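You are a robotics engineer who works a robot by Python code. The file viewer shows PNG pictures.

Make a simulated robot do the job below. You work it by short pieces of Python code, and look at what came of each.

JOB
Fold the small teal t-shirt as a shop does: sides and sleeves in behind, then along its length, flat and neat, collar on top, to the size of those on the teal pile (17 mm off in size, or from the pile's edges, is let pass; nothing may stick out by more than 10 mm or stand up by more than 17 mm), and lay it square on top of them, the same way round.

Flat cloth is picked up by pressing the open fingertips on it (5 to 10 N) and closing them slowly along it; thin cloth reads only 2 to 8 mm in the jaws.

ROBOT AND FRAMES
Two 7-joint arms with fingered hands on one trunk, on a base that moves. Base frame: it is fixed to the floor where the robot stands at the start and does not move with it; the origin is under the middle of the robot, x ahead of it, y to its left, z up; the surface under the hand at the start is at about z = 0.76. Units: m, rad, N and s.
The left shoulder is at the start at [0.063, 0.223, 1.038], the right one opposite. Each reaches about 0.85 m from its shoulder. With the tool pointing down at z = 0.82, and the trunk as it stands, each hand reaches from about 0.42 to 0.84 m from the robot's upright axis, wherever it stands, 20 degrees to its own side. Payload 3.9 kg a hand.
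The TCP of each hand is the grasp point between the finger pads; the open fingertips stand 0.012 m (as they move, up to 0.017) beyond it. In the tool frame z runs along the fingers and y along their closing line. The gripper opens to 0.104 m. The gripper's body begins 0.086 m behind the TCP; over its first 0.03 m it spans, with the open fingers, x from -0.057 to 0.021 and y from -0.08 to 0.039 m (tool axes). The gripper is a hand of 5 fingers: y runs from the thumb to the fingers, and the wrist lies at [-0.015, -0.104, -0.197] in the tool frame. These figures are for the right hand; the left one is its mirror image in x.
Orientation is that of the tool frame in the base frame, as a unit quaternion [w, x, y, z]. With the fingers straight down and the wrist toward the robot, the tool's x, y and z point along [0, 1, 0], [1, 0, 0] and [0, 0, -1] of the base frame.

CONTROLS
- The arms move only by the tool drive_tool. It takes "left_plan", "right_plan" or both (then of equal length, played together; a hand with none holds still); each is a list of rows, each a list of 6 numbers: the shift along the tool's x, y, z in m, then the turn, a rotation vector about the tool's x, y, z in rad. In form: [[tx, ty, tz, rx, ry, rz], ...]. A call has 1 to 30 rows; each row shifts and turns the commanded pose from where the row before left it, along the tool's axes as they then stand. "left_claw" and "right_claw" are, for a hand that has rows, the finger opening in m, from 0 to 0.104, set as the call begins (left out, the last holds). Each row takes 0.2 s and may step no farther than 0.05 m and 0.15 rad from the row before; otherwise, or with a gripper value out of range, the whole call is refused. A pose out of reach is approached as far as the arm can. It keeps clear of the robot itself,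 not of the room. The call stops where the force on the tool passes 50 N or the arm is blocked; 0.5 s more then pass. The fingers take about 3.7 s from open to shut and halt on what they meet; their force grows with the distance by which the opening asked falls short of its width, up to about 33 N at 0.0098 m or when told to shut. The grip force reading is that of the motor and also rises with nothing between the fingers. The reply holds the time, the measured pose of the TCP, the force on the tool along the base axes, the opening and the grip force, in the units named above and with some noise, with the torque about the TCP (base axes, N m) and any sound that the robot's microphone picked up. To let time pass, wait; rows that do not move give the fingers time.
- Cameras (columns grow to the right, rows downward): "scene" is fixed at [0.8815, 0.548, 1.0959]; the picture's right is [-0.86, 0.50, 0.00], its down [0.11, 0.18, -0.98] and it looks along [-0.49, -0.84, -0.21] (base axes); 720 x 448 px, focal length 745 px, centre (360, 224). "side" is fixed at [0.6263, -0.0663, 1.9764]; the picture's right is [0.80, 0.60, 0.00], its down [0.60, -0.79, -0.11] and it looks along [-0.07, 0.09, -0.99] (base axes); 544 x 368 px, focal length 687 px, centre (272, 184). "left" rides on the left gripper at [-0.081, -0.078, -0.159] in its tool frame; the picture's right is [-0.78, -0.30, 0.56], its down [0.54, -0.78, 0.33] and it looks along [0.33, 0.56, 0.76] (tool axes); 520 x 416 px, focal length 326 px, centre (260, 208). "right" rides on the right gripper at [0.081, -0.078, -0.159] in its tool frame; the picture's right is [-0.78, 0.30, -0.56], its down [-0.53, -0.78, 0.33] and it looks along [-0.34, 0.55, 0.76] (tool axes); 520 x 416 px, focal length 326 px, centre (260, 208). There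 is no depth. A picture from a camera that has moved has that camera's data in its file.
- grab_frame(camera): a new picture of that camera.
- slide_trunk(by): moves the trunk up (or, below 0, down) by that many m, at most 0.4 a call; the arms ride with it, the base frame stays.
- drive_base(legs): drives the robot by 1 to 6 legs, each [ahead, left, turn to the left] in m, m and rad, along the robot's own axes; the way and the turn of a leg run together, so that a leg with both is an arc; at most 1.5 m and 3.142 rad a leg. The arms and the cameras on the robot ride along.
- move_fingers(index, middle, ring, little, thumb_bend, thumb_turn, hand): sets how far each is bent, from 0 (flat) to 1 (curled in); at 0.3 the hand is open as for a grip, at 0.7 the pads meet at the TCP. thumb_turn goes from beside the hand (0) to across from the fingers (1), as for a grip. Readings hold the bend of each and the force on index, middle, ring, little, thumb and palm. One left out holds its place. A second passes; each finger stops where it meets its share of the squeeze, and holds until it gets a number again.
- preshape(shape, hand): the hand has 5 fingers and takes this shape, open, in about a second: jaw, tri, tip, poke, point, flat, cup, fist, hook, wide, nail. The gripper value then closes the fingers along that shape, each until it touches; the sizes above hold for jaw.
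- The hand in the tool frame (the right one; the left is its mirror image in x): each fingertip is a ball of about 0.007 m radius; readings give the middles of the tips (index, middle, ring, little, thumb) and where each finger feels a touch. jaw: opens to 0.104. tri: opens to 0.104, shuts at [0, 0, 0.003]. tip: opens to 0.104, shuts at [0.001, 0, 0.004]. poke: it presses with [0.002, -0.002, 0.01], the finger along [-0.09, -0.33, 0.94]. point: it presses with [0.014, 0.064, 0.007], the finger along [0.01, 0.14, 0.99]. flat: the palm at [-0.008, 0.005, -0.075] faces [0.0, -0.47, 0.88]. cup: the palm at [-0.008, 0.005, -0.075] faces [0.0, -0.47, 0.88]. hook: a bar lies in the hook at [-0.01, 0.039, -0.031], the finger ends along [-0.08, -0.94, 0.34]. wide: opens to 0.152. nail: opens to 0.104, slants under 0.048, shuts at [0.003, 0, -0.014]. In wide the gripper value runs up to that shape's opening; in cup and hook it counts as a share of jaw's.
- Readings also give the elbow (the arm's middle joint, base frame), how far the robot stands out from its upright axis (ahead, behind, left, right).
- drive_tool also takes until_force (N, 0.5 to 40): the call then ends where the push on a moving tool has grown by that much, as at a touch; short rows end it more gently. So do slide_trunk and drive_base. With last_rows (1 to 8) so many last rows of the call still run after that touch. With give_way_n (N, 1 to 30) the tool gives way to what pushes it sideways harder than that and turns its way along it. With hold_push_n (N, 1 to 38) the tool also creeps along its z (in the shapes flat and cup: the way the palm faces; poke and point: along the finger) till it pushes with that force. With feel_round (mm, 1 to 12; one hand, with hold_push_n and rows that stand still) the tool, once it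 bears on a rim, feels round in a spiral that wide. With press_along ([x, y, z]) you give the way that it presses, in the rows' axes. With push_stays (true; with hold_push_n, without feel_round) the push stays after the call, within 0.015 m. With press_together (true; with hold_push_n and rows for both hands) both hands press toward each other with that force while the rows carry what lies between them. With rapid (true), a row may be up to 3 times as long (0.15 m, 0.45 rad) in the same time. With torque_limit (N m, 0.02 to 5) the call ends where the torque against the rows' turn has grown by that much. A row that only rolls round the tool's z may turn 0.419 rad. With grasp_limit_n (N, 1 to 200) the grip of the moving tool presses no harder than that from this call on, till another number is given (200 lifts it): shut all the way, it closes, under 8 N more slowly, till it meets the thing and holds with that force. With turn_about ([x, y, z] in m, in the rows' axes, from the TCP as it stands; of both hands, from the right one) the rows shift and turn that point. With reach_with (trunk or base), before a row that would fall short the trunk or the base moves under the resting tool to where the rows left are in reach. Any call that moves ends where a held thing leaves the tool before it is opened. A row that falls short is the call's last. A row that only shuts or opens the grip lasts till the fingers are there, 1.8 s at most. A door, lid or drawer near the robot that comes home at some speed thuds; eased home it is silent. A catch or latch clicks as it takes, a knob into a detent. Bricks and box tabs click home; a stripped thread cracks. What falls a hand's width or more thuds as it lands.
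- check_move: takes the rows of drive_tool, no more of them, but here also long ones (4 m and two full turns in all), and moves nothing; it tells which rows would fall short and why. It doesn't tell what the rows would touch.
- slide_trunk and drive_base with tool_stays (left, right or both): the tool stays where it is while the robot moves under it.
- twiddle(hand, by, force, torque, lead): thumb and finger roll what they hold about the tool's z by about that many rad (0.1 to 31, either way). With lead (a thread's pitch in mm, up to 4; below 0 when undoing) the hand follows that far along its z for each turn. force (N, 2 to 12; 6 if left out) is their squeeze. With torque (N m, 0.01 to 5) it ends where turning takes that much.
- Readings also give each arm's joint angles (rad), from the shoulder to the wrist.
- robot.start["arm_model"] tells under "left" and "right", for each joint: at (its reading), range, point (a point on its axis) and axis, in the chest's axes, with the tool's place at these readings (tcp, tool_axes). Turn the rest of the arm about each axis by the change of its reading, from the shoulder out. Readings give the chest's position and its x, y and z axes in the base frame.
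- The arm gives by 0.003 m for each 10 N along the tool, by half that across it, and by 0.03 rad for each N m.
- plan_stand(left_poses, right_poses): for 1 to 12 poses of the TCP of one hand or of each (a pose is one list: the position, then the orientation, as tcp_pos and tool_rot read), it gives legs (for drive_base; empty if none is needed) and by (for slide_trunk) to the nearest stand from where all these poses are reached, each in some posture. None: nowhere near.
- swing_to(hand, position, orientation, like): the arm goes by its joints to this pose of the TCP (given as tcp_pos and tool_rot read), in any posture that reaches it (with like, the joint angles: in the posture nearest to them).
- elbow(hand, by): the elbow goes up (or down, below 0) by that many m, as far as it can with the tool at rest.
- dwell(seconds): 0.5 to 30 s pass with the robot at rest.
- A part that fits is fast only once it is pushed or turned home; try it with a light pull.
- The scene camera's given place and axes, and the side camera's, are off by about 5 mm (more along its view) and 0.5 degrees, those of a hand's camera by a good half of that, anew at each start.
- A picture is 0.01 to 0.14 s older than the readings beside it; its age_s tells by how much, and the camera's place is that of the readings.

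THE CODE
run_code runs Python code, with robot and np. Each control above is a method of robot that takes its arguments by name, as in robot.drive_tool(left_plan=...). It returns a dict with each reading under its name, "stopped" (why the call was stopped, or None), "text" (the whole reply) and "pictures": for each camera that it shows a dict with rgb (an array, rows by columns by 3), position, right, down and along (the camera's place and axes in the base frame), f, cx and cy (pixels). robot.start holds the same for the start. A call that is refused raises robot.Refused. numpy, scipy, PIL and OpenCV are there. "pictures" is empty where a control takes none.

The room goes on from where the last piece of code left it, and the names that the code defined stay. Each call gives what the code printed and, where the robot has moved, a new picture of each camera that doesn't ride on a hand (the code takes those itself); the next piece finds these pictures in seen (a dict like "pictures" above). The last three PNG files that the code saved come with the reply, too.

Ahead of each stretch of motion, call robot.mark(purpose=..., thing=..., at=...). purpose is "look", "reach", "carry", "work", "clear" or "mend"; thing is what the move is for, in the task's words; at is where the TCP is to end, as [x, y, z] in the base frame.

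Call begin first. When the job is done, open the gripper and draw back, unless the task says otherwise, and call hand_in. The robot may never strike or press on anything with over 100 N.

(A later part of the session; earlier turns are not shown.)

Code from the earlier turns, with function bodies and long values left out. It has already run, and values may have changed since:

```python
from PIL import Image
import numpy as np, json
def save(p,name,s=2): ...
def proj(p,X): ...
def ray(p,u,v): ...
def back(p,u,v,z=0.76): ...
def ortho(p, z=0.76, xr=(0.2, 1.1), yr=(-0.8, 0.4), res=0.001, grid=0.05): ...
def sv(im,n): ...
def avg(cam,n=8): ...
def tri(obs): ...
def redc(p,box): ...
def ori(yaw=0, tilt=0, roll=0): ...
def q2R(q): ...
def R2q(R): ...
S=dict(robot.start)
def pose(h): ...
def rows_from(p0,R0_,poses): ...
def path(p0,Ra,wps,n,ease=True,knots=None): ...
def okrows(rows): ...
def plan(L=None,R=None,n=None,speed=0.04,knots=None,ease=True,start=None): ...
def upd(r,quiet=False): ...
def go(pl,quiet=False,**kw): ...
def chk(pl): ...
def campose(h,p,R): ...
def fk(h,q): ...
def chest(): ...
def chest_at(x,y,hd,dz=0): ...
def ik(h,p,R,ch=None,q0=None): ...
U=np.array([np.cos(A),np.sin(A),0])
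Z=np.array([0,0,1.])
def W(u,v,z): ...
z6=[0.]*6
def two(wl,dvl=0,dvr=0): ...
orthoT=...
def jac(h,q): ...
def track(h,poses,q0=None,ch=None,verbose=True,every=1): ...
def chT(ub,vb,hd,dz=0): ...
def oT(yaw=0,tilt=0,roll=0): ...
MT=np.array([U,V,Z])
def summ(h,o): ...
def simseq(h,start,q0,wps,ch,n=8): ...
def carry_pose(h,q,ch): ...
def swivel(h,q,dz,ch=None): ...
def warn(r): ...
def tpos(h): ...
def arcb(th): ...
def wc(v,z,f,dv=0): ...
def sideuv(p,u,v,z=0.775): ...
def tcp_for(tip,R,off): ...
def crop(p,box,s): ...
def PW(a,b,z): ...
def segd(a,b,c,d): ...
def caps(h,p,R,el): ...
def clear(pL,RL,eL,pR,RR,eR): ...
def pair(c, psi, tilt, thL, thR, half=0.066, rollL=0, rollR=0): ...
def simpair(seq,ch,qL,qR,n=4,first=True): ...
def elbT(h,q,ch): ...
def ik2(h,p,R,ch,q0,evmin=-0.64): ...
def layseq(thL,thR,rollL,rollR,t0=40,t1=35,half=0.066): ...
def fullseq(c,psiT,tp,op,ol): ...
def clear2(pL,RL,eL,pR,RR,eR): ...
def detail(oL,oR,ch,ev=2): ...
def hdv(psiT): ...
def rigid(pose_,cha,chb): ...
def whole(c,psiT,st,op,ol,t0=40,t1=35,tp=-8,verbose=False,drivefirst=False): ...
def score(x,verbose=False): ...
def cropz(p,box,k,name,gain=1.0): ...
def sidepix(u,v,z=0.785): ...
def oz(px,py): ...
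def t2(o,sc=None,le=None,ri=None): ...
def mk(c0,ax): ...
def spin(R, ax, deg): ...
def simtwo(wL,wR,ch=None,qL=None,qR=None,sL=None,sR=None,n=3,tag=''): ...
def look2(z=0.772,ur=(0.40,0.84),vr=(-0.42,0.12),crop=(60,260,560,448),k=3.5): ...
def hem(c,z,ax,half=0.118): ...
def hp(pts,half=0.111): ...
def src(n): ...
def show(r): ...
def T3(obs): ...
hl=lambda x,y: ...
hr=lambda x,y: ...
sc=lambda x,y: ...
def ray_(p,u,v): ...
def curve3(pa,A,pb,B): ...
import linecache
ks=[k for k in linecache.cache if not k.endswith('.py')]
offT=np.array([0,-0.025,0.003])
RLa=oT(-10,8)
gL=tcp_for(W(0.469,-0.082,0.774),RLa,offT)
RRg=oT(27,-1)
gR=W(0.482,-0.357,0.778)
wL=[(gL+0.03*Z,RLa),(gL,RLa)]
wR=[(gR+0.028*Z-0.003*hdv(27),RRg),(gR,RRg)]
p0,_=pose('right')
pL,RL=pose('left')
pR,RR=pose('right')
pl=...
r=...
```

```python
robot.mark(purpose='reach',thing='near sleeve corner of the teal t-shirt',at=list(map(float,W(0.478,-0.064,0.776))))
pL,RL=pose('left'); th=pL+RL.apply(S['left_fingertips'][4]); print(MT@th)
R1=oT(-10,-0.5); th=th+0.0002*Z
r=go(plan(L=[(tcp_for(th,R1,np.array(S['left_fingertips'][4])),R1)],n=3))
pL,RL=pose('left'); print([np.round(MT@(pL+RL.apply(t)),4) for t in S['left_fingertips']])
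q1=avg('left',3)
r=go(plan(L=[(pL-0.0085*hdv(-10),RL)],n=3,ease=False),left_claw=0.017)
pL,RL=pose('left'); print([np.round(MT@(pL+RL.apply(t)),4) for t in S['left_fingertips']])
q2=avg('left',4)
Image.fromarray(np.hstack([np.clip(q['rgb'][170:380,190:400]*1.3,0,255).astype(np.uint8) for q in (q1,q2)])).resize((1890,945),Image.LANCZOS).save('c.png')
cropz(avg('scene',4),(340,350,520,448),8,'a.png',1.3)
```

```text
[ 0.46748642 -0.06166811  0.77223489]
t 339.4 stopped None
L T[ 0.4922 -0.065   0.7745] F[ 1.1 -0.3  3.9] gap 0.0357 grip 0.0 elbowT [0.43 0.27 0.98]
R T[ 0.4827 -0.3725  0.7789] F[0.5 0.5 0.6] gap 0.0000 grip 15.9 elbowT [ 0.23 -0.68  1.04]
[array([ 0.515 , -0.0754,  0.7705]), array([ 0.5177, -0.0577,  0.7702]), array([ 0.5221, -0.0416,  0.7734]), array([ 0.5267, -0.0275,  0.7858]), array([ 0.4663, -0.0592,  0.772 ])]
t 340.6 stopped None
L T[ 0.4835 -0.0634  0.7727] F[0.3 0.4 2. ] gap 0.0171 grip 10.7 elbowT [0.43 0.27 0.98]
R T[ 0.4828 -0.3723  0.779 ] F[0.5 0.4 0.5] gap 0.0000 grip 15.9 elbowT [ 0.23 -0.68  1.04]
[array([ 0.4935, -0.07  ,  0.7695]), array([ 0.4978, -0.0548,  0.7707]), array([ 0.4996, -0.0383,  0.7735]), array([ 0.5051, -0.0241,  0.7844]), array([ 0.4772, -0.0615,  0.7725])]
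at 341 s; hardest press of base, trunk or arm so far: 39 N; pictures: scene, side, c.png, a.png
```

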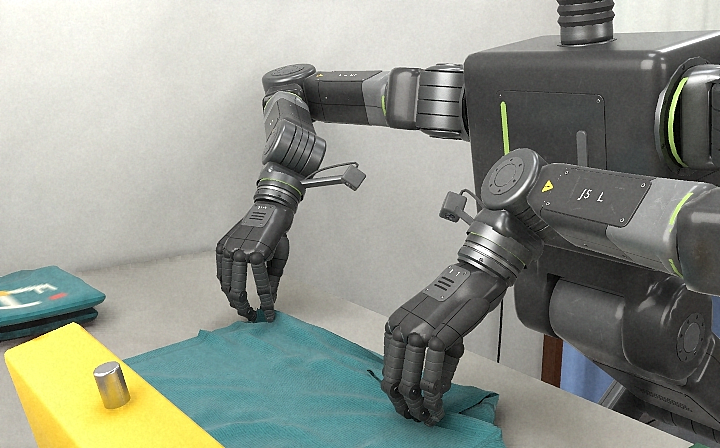

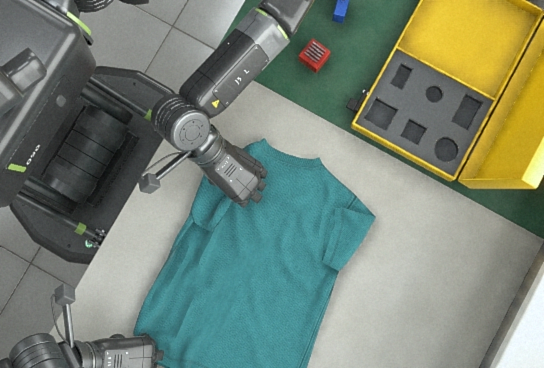

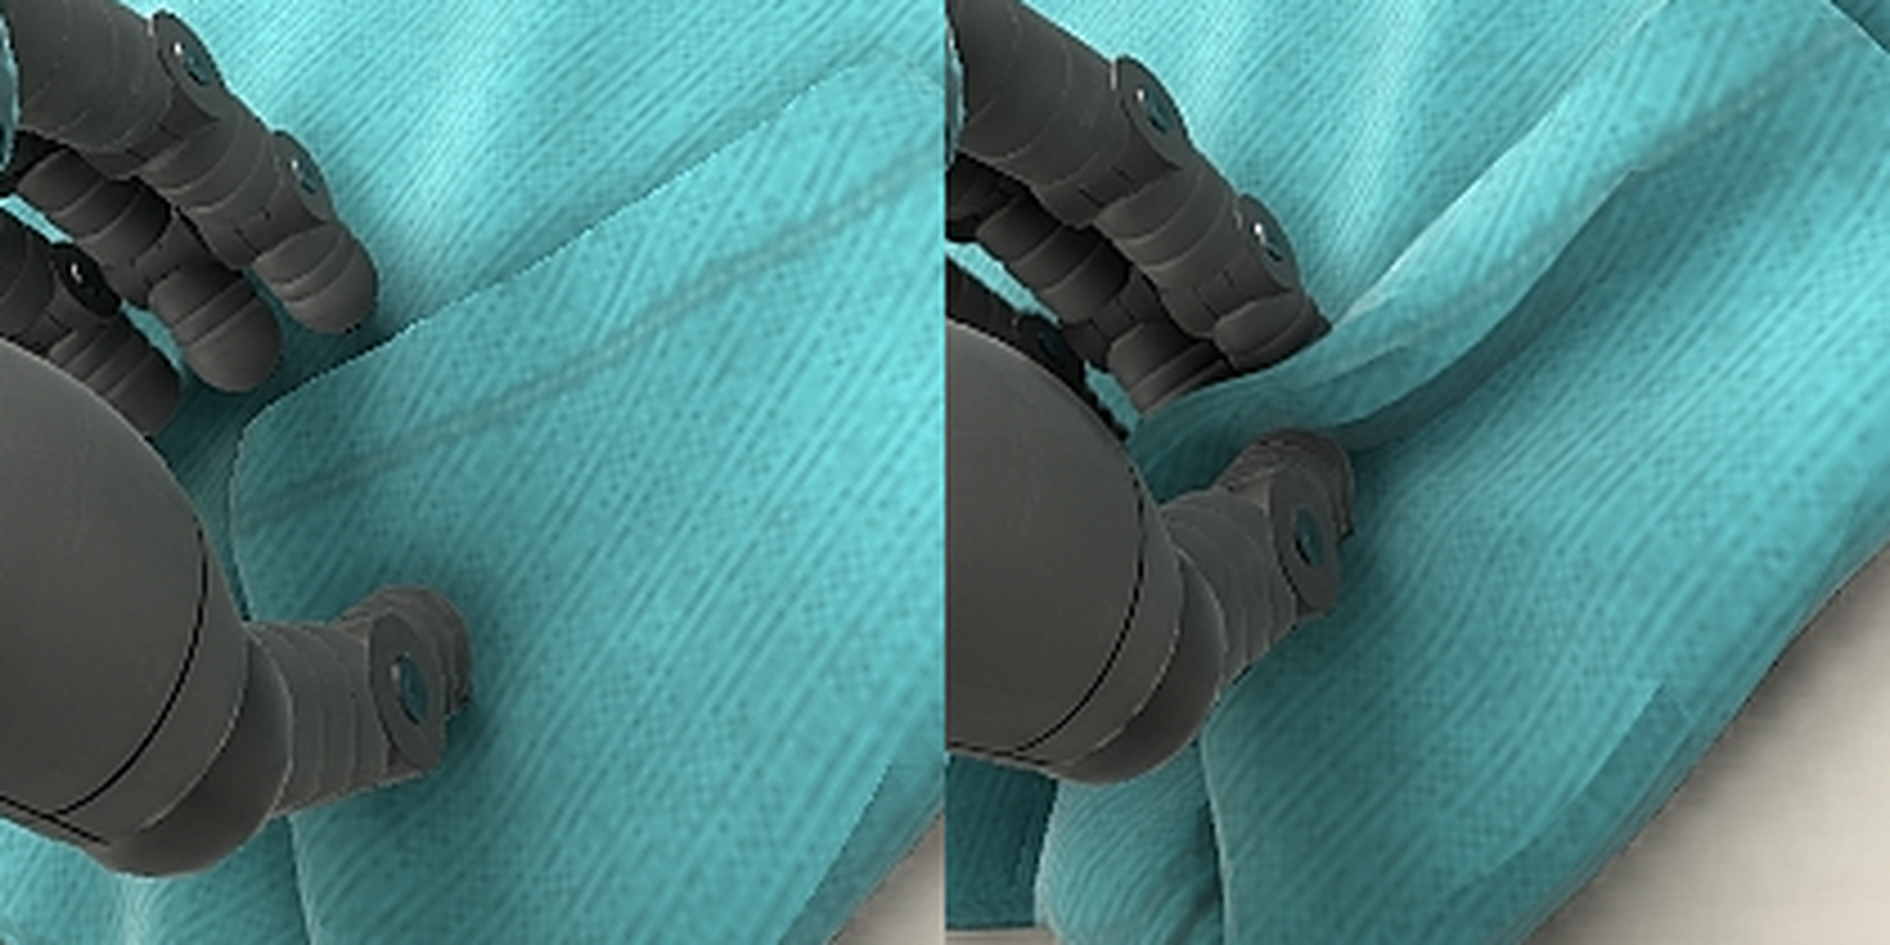

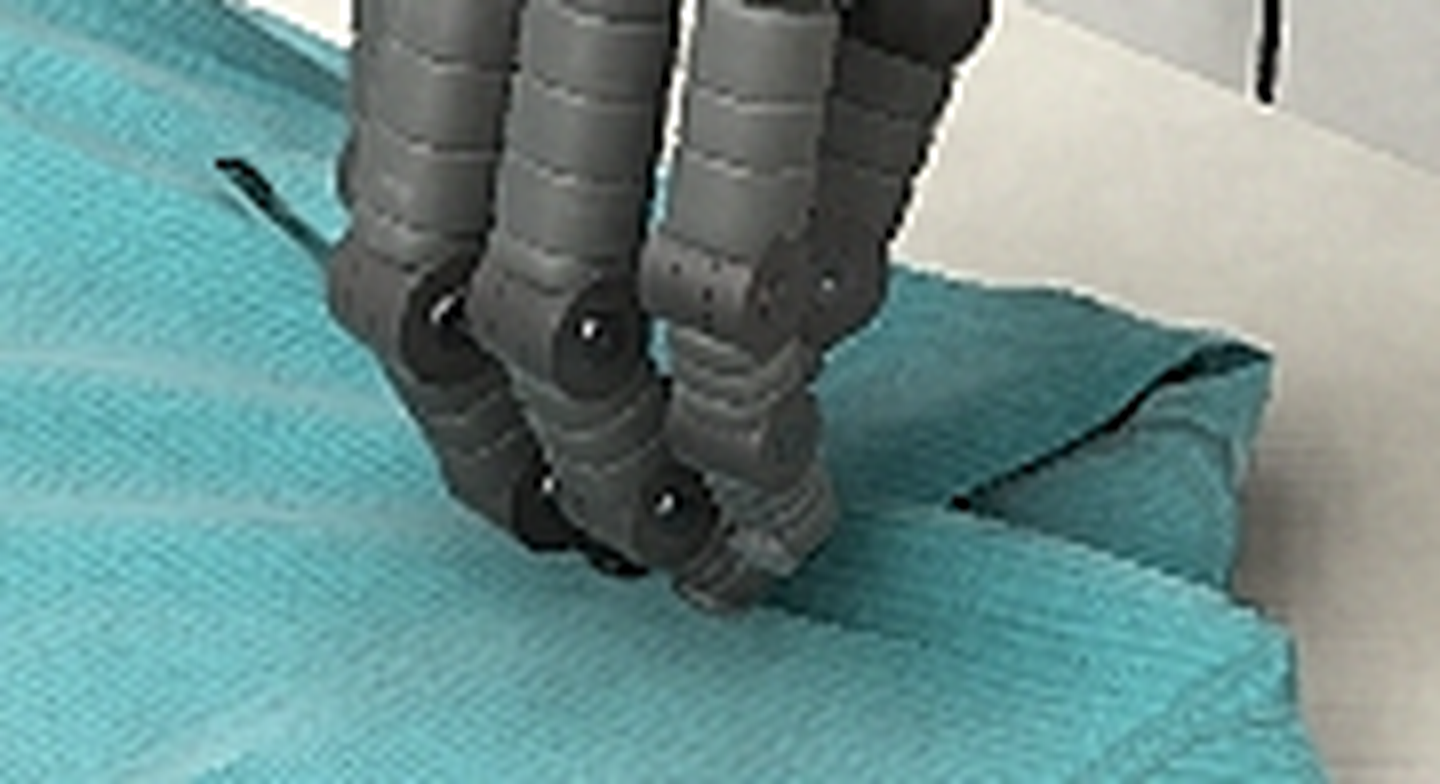

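```python
print(S['text'])
Q={c:avg(c,8) for c in ['scene','side','left']}
cropz(Q['left'],(150,60,520,416),3.3,'b.png',1.3)
sv(orthoT(Q['side'],z=0.768,ur=(0.38,0.84),vr=(-0.44,0.12),res=0.0004),'o1.png')
```

```text
time: 340.6
left_tcp_pos: [0.4876, -0.004, 0.7727]
left_tool_rot: [-0.003, 0.725, 0.688, -0.002]
left_wrist_force: [0.3, 0.4, 2.0]
left_moment: [-0.04, 0.02, -0.02]
left_finger_gap: 0.0171
left_gripper_force: 10.7
left_shape: jaw
left_bend: [0.69, 0.66, 0.67, 0.67, 0.65, 1.0]
left_finger forces: [0.0, 0.1, 0.0, 0.0, 0.1, 0.0]
left_fingertips: [[-0.0048, 0.011, 0.0031], [0.0109, 0.0126, 0.0019], [0.0275, 0.0115, -0.0008], [0.0425, 0.0144, -0.0118], [0.0008, -0.0065, 0.0002]]
left_joint angles: [1.555, 0.668, -1.672, 2.442, 0.66, -1.576, 1.62]
left_elbow: [0.394, 0.32, 0.984]
right_tcp_pos: [0.5246, -0.3107, 0.779]
right_tool_rot: [0.005, 0.469, 0.883, 0.01]
right_wrist_force: [0.5, 0.4, 0.5]
right_moment: [-0.06, 0.11, 0.04]
right_finger_gap: 0.0
right_gripper_force: 15.9
right_shape: jaw
right_bend: [0.7, 0.7, 0.72, 0.72, 0.7, 1.0]
right_finger forces: [0.1, 0.0, 0.0, 0.0, 0.0, 0.0]
right_fingertips: [[0.0104, -0.0012, 0.0032], [-0.012, 0.005, 0.0037], [-0.0279, -0.0003, -0.0009], [-0.0426, 0.0009, -0.0124], [-0.0014, -0.0068, 0.003]]
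right_joint angles: [1.845, 1.417, -1.96, 2.47, 0.862, -0.857, 0.82]
right_elbow: [0.314, -0.651, 1.038]
left joints allow a turn about the tool's z of: [4.538, -1.222]
trunk travel left (down, up): [-0.166, 0.226]
robot x, y, heading: [0.1233, -0.1247, 0.116]
stands out: [0.44, 0.43, 0.48, 0.61]
chest position: [0.1431, -0.1247, 1.0459]
chest axes: [[0.9761, 0.1173, -0.1829], [-0.1191, 0.9929, 0.0008], [0.1817, 0.021, 0.9831]]
hardest press of base, trunk or arm so far: 39 N
stops so far: 1
at 341 s; hardest press of base, trunk or arm so far: 39 N; pictures: b.png, o1.png
```

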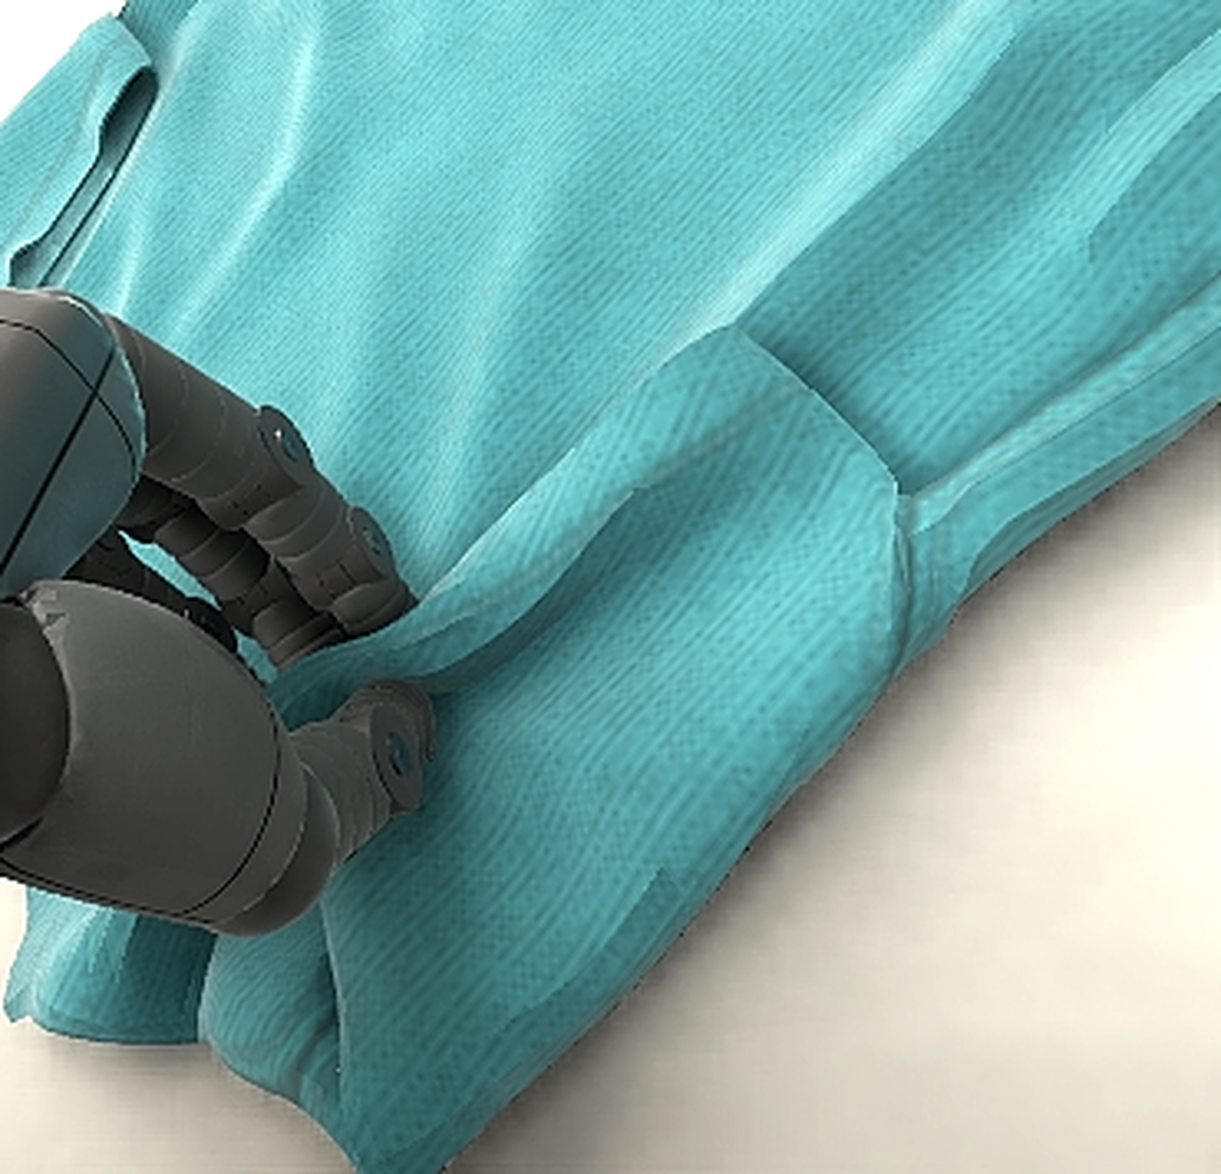

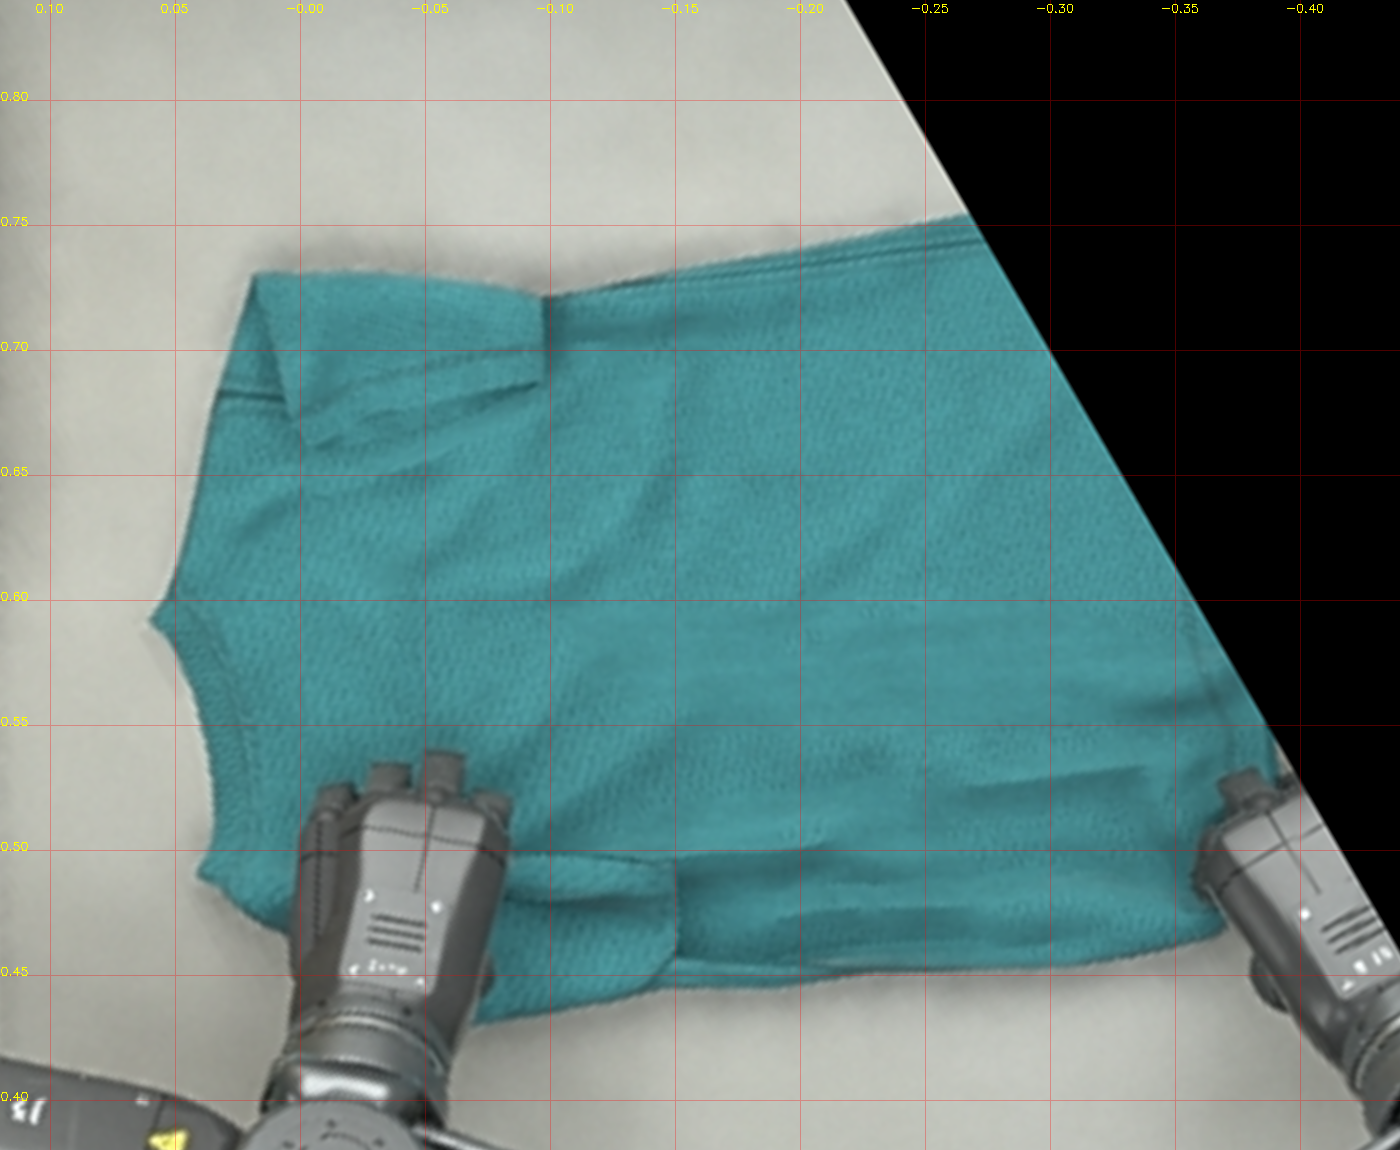

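```python
robot.mark(purpose='mend',thing='near sleeve corner of the teal t-shirt: body caught with it',at=list(map(float,W(0.493,-0.065,0.773))))
pL,RL=pose('left')
r=go(plan(L=[(pL+0.004*hdv(-10)-0.0005*Z,oT(-10,-2)),(pL+0.011*hdv(-10)-0.0003*Z,oT(-10,-2))],n=5,ease=False),left_claw=0.038)
pL,RL=pose('left'); print([np.round(MT@(pL+RL.apply(t)),4) for t in S['left_fingertips']])
Q={c:avg(c,8) for c in ['scene','side','left']}
cropz(Q['left'],(150,60,520,416),3.3,'b.png',1.3)
cropz(Q['scene'],(340,350,520,448),8,'a.png',1.3)
```

```text
t 342.4 stopped None
L T[ 0.4947 -0.0649  0.7726] F[0.1 0.2 2.3] gap 0.0311 grip 7.4 elbowT [0.43 0.27 0.99]
R T[ 0.4828 -0.3724  0.7787] F[0.4 0.3 0.7] gap 0.0000 grip 15.8 elbowT [ 0.23 -0.68  1.04]
[array([ 0.5104, -0.0729,  0.7701]), array([ 0.5181, -0.0586,  0.7693]), array([ 0.5223, -0.0414,  0.7712]), array([ 0.5269, -0.0263,  0.7833]), array([ 0.4864, -0.0645,  0.7737])]
at 343 s; hardest press of base, trunk or arm so far: 39 N; pictures: scene, side, b.png, a.png
```

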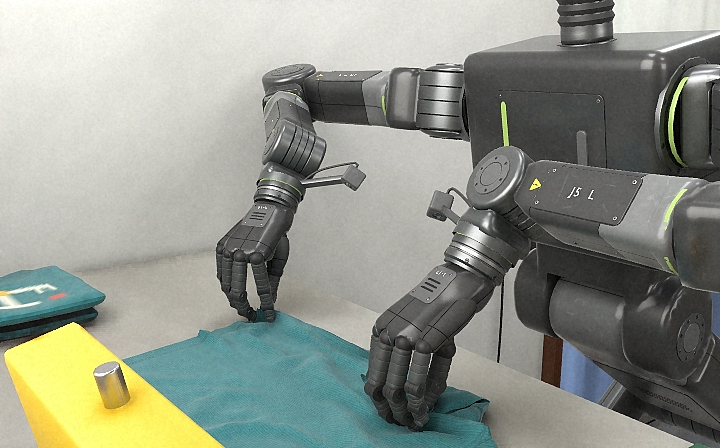

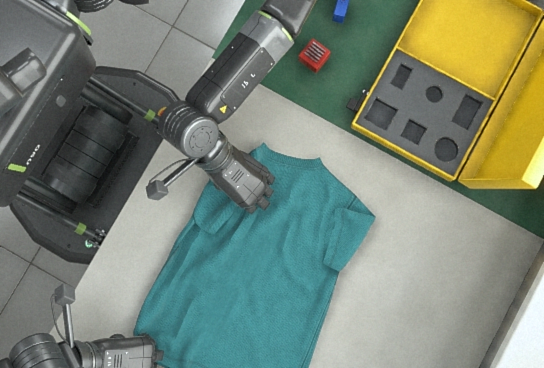

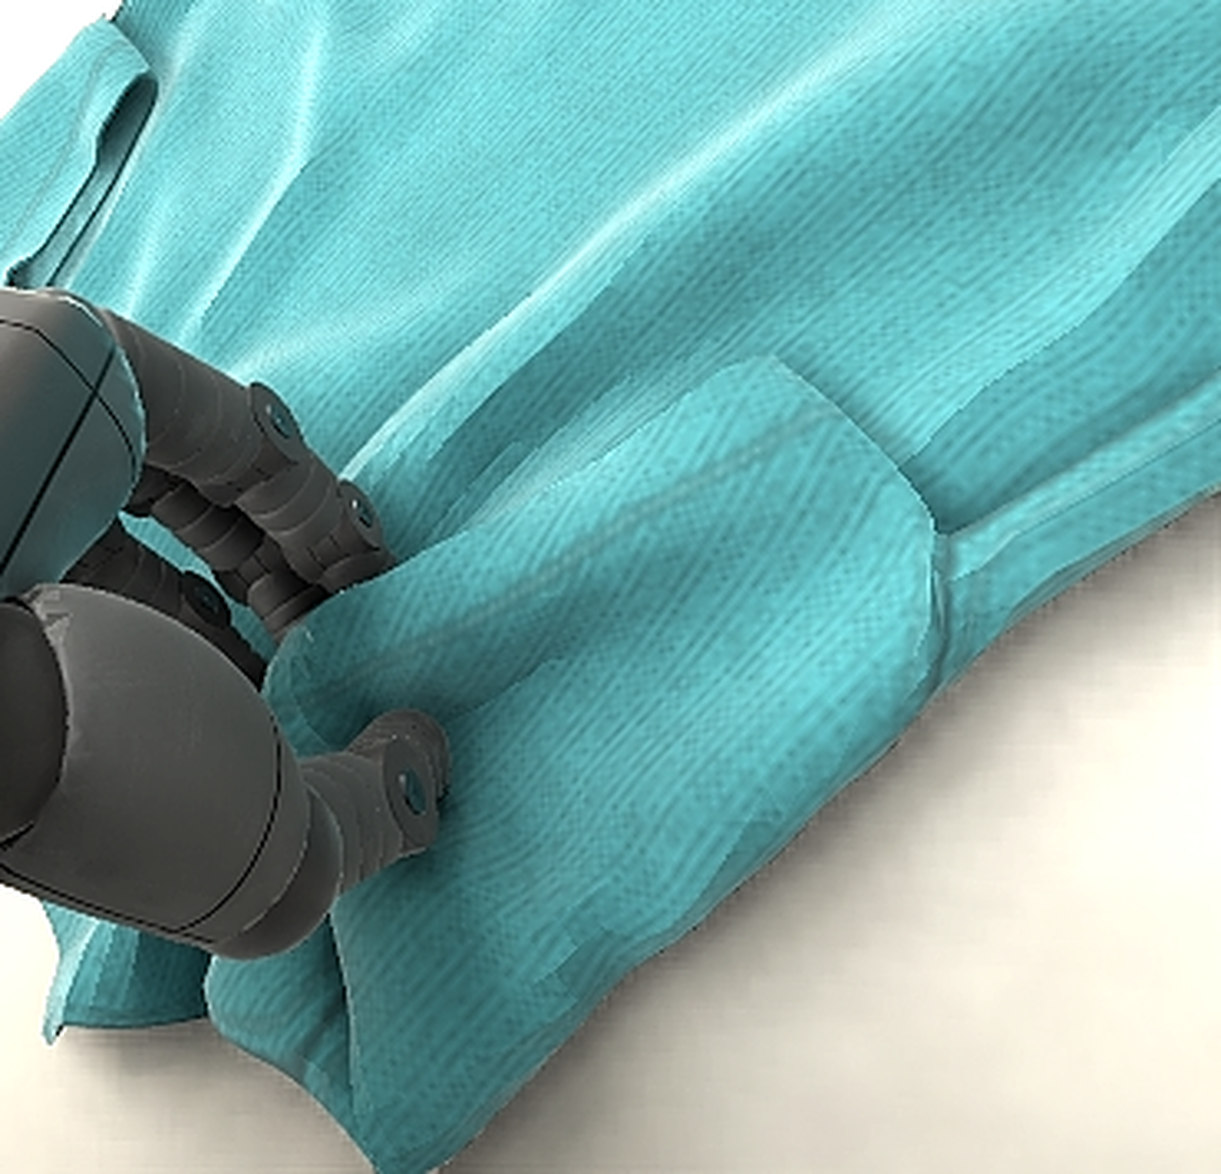

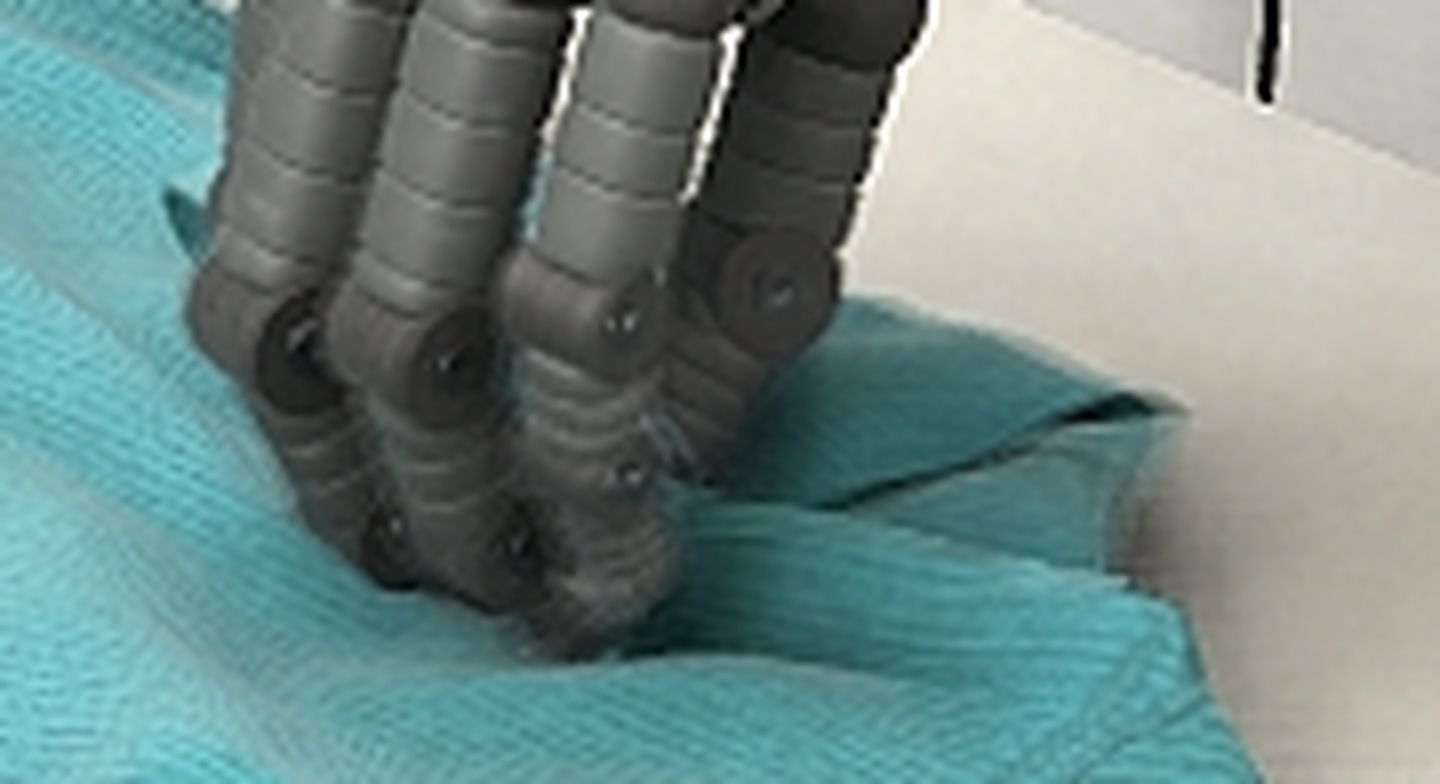

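```python
T3([(Q['left'],150+305/3.3,60+625/3.3),(Q['scene'],340+648/8,350+415/8)])
print(S['left_fingertips'])
pL,RL=pose('left')
r=go(plan(L=[(pL+0.012*Z-0.003*hdv(-10),oT(-10,0))],n=4,ease=False),left_claw=0.02)
pL,RL=pose('left'); print([np.round(MT@(pL+RL.apply(t)),4) for t in S['left_fingertips']])
Q={c:avg(c,8) for c in ['scene','side','left']}
cropz(Q['left'],(170,160,400,416),4.5,'b.png',1.3)
cropz(Q['scene'],(340,350,520,448),8,'a.png',1.5)
```

```text
[ 0.5028 -0.0581  0.7821] [array([-1.8, 13.4]), array([-8.2, -1.5])]
[[-0.0052, 0.017, 0.0019], [0.0102, 0.0221, 0.0026], [0.0279, 0.0232, 0.0007], [0.0436, 0.0246, -0.0114], [-0.0011, -0.0082, -0.0008]]
t 344.2 stopped None
L T[ 0.4911 -0.0646  0.7848] F[-0.1  0.2 -0.2] gap 0.0123 grip 1.3 elbowT [0.43 0.27 0.99]
R T[ 0.4828 -0.3724  0.7789] F[0.3 0.3 0.7] gap 0.0000 grip 15.9 elbowT [ 0.23 -0.68  1.04]
[array([ 0.5022, -0.0729,  0.7813]), array([ 0.5073, -0.0563,  0.7819]), array([ 0.5049, -0.0388,  0.7839]), array([ 0.5098, -0.0243,  0.7964]), array([ 0.4803, -0.0618,  0.7834])]
at 344 s; hardest press of base, trunk or arm so far: 39 N; pictures: scene, side, b.png, a.png
```

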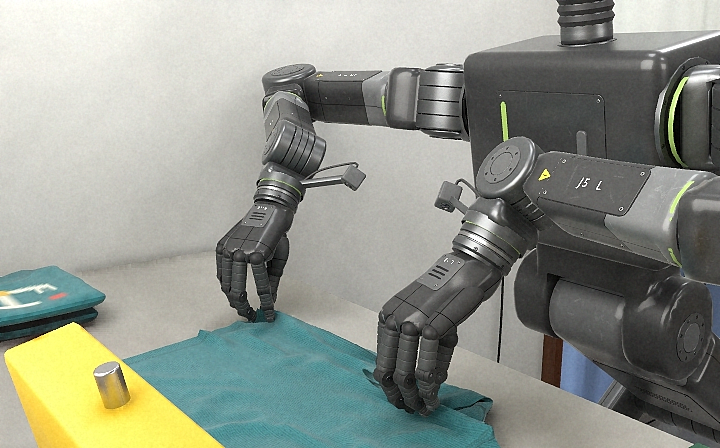

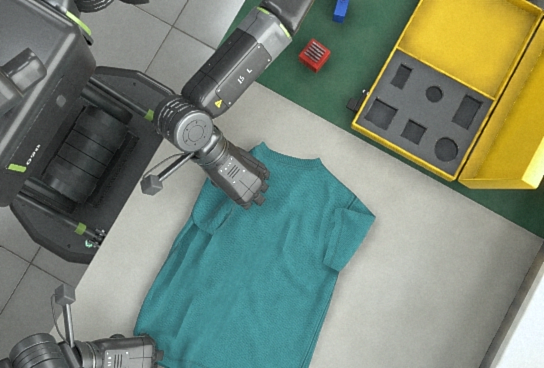

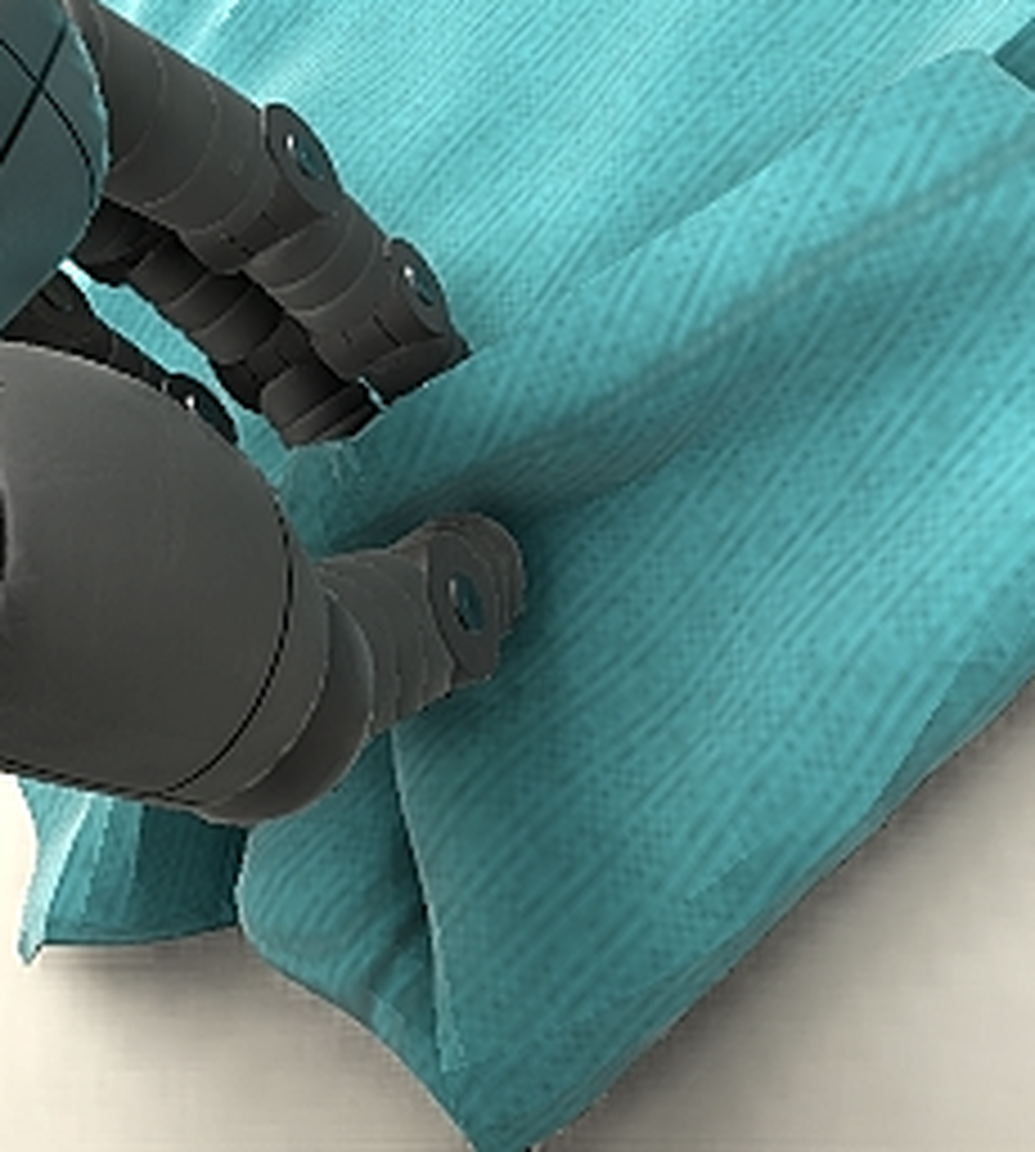

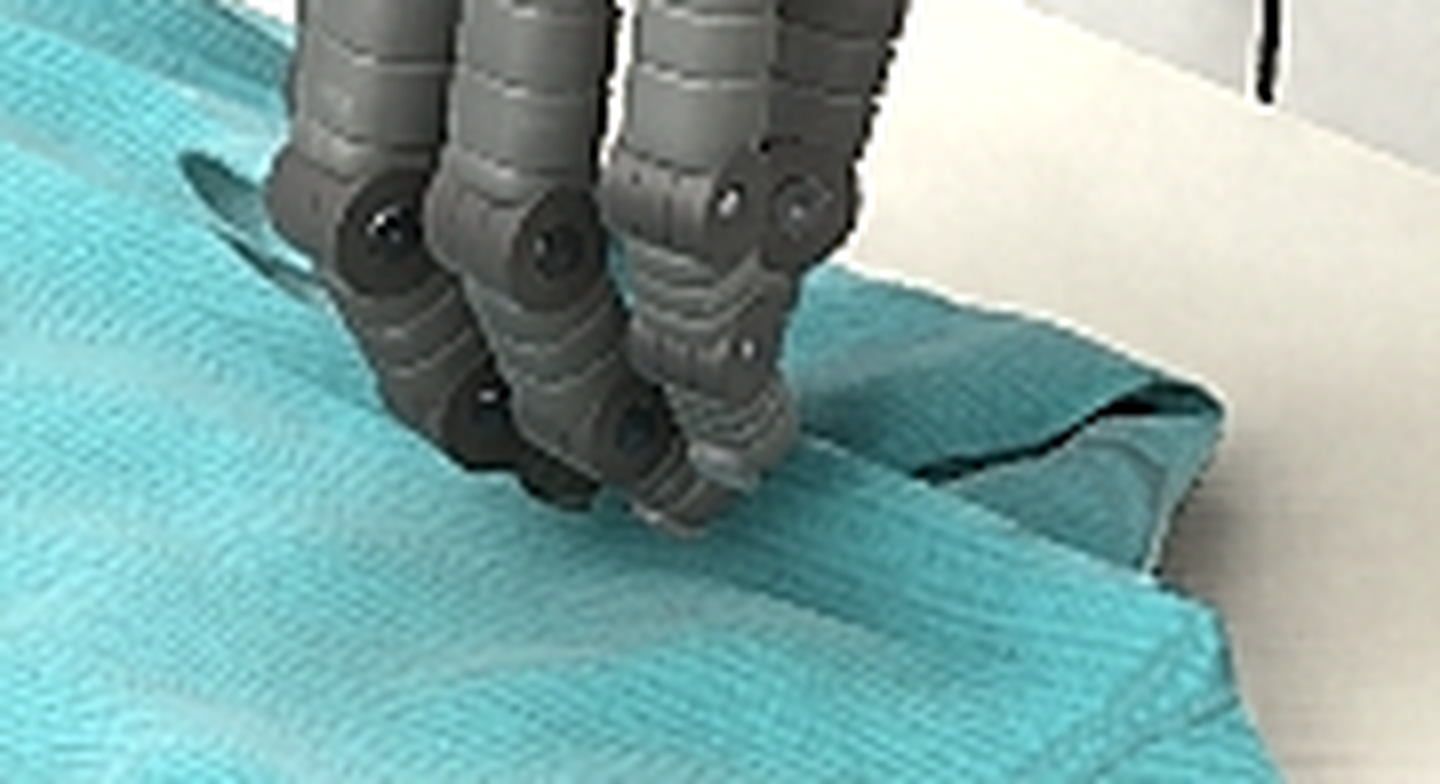

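```python
Qp=Q
pL,RL=pose('left')
r=go(plan(L=[(pL+0.009*Z-0.002*hdv(-10),RL)],n=3,ease=False))
pL,RL=pose('left'); print([np.round(MT@(pL+RL.apply(t)),4) for t in S['left_fingertips']])
Q={c:avg(c,8) for c in ['scene','side','left']}
cropz(Q['left'],(170,160,400,416),4.5,'b.png',1.3)
cropz(Q['scene'],(340,350,520,448),8,'a.png',1.5)
```

```text
t 345.4 stopped None
L T[ 0.4891 -0.064   0.793 ] F[-0.2  0.5 -0.1] gap 0.0133 grip 1.3 elbowT [0.43 0.27 1.  ]
R T[ 0.4828 -0.3723  0.7789] F[0.4 0.5 0.7] gap 0.0000 grip 16.1 elbowT [ 0.23 -0.68  1.04]
[array([ 0.5016, -0.0722,  0.7882]), array([ 0.5053, -0.0557,  0.7901]), array([ 0.5015, -0.0377,  0.7916]), array([ 0.5079, -0.0237,  0.8046]), array([ 0.4774, -0.062 ,  0.7893])]
at 345 s; hardest press of base, trunk or arm so far: 39 N; pictures: scene, side, b.png, a.png
```

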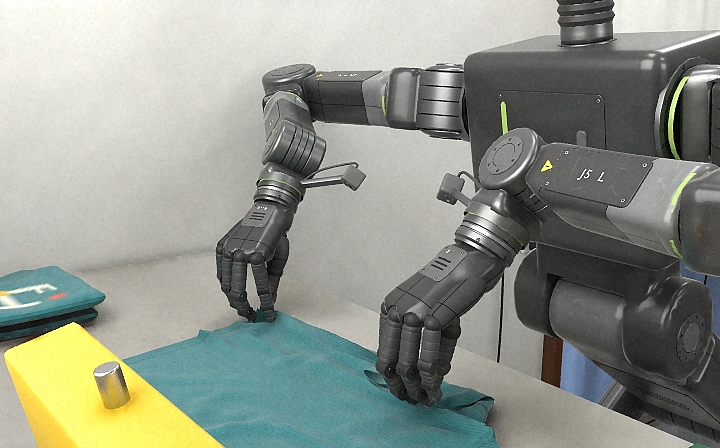

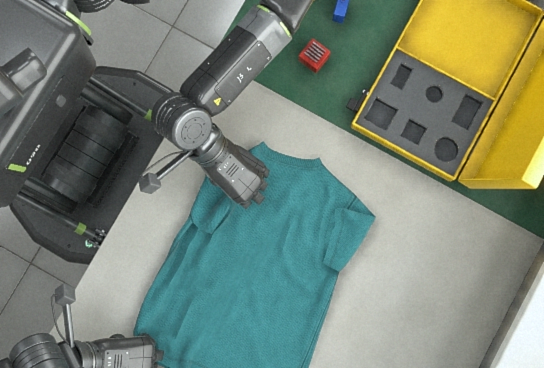

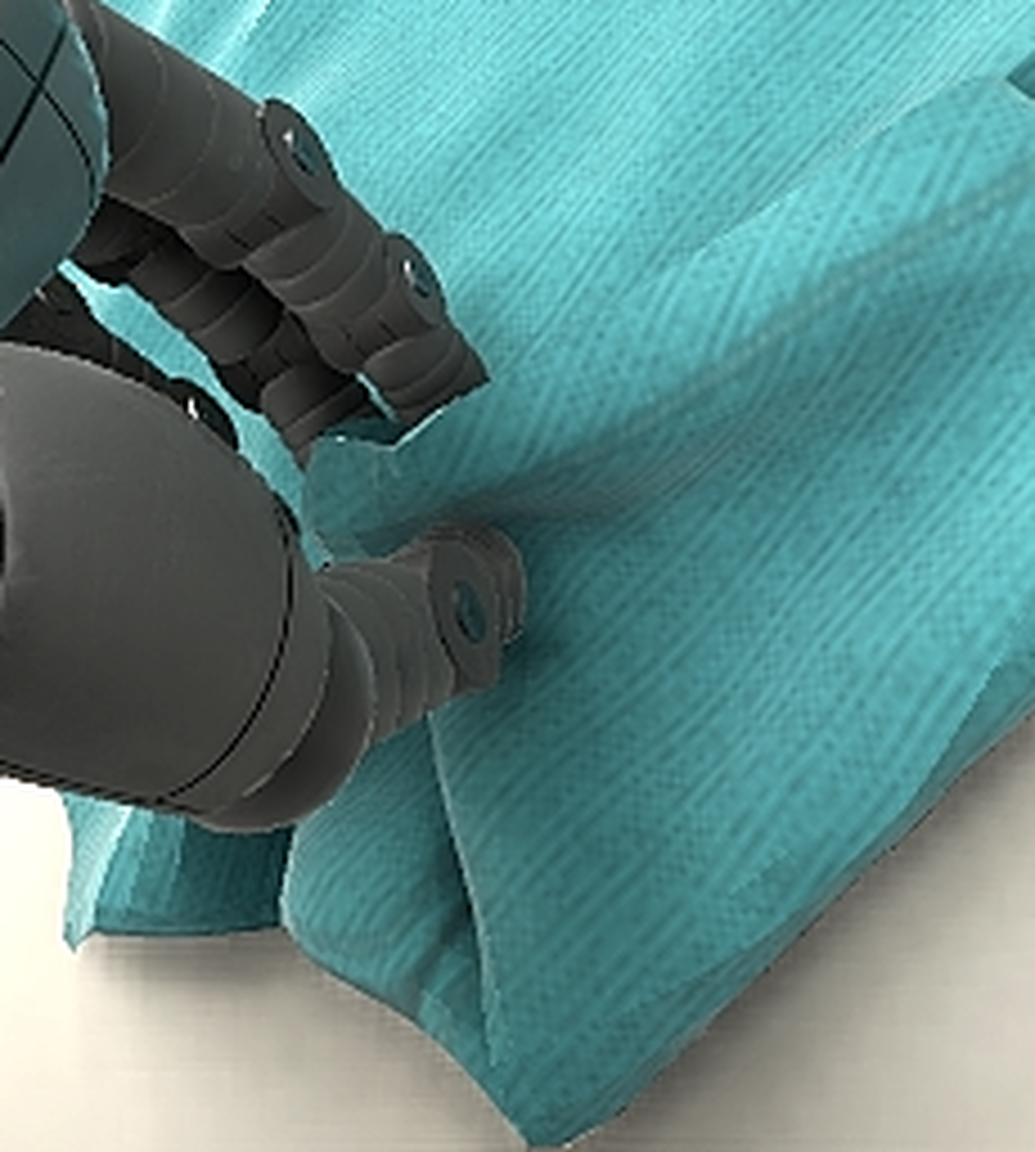

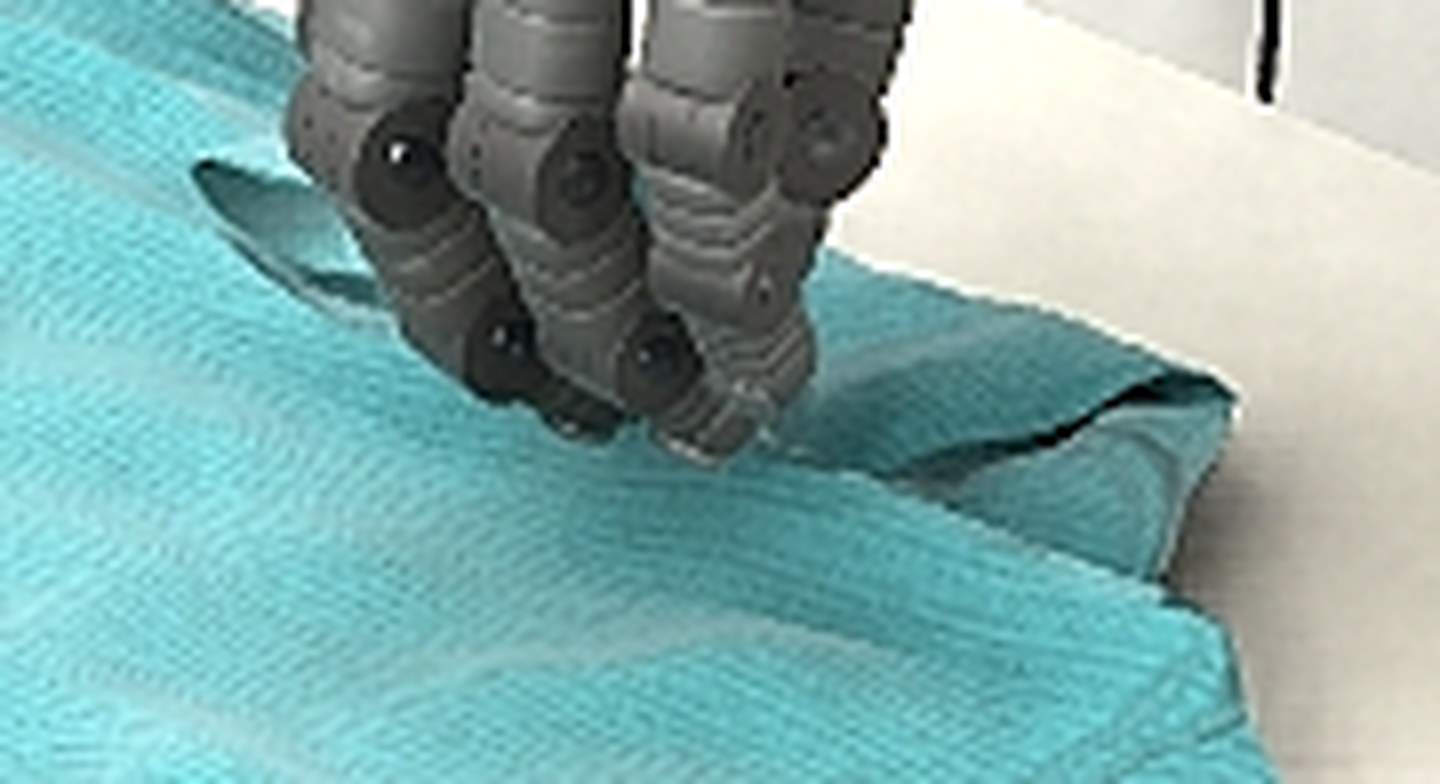

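```python
r=go({'left_plan':[z6]*5},left_claw=0.0,grasp_limit_n=16)
print(S['left_fingertips'])
robot.mark(purpose='work',thing='teal t-shirt: fold the near side and sleeve in',at=list(map(float,W(0.61,-0.06,0.79))))
pL,RL=pose('left')
r=go(plan(L=[(pL+0.04*Z-0.004*U,oT(-8,-2))],n=4))
Q=look2(ur=(0.38,0.84),vr=(-0.44,0.12),crop=(200,270,540,448),k=5)
```

```text
t 347.2 stopped None
L T[ 0.4893 -0.0642  0.7931] F[-0.3  0.3 -0.2] gap 0.0038 grip 16.0 elbowT [0.43 0.27 1.  ]
R T[ 0.4828 -0.3724  0.7788] F[0.4 0.1 0.5] gap 0.0000 grip 15.4 elbowT [ 0.23 -0.68  1.04]
[[-0.0059, 0.0101, 0.0041], [0.0106, 0.0079, 0.0028], [0.0279, 0.0046, 0.0008], [0.0433, 0.0069, -0.013], [-0.0015, -0.0035, 0.0008]]
t 348.6 stopped None
L T[ 0.4852 -0.0644  0.8332] F[-0.1  0.1 -0.1] gap 0.0038 grip 16.1 elbowT [0.44 0.26 1.02]
R T[ 0.4831 -0.3726  0.7789] F[0.5 0.4 0.4] gap 0.0000 grip 16.0 elbowT [ 0.23 -0.68  1.04]
at 349 s; hardest press of base, trunk or arm so far: 39 N; pictures: scene, side, o1.png, a.png, h.png
```

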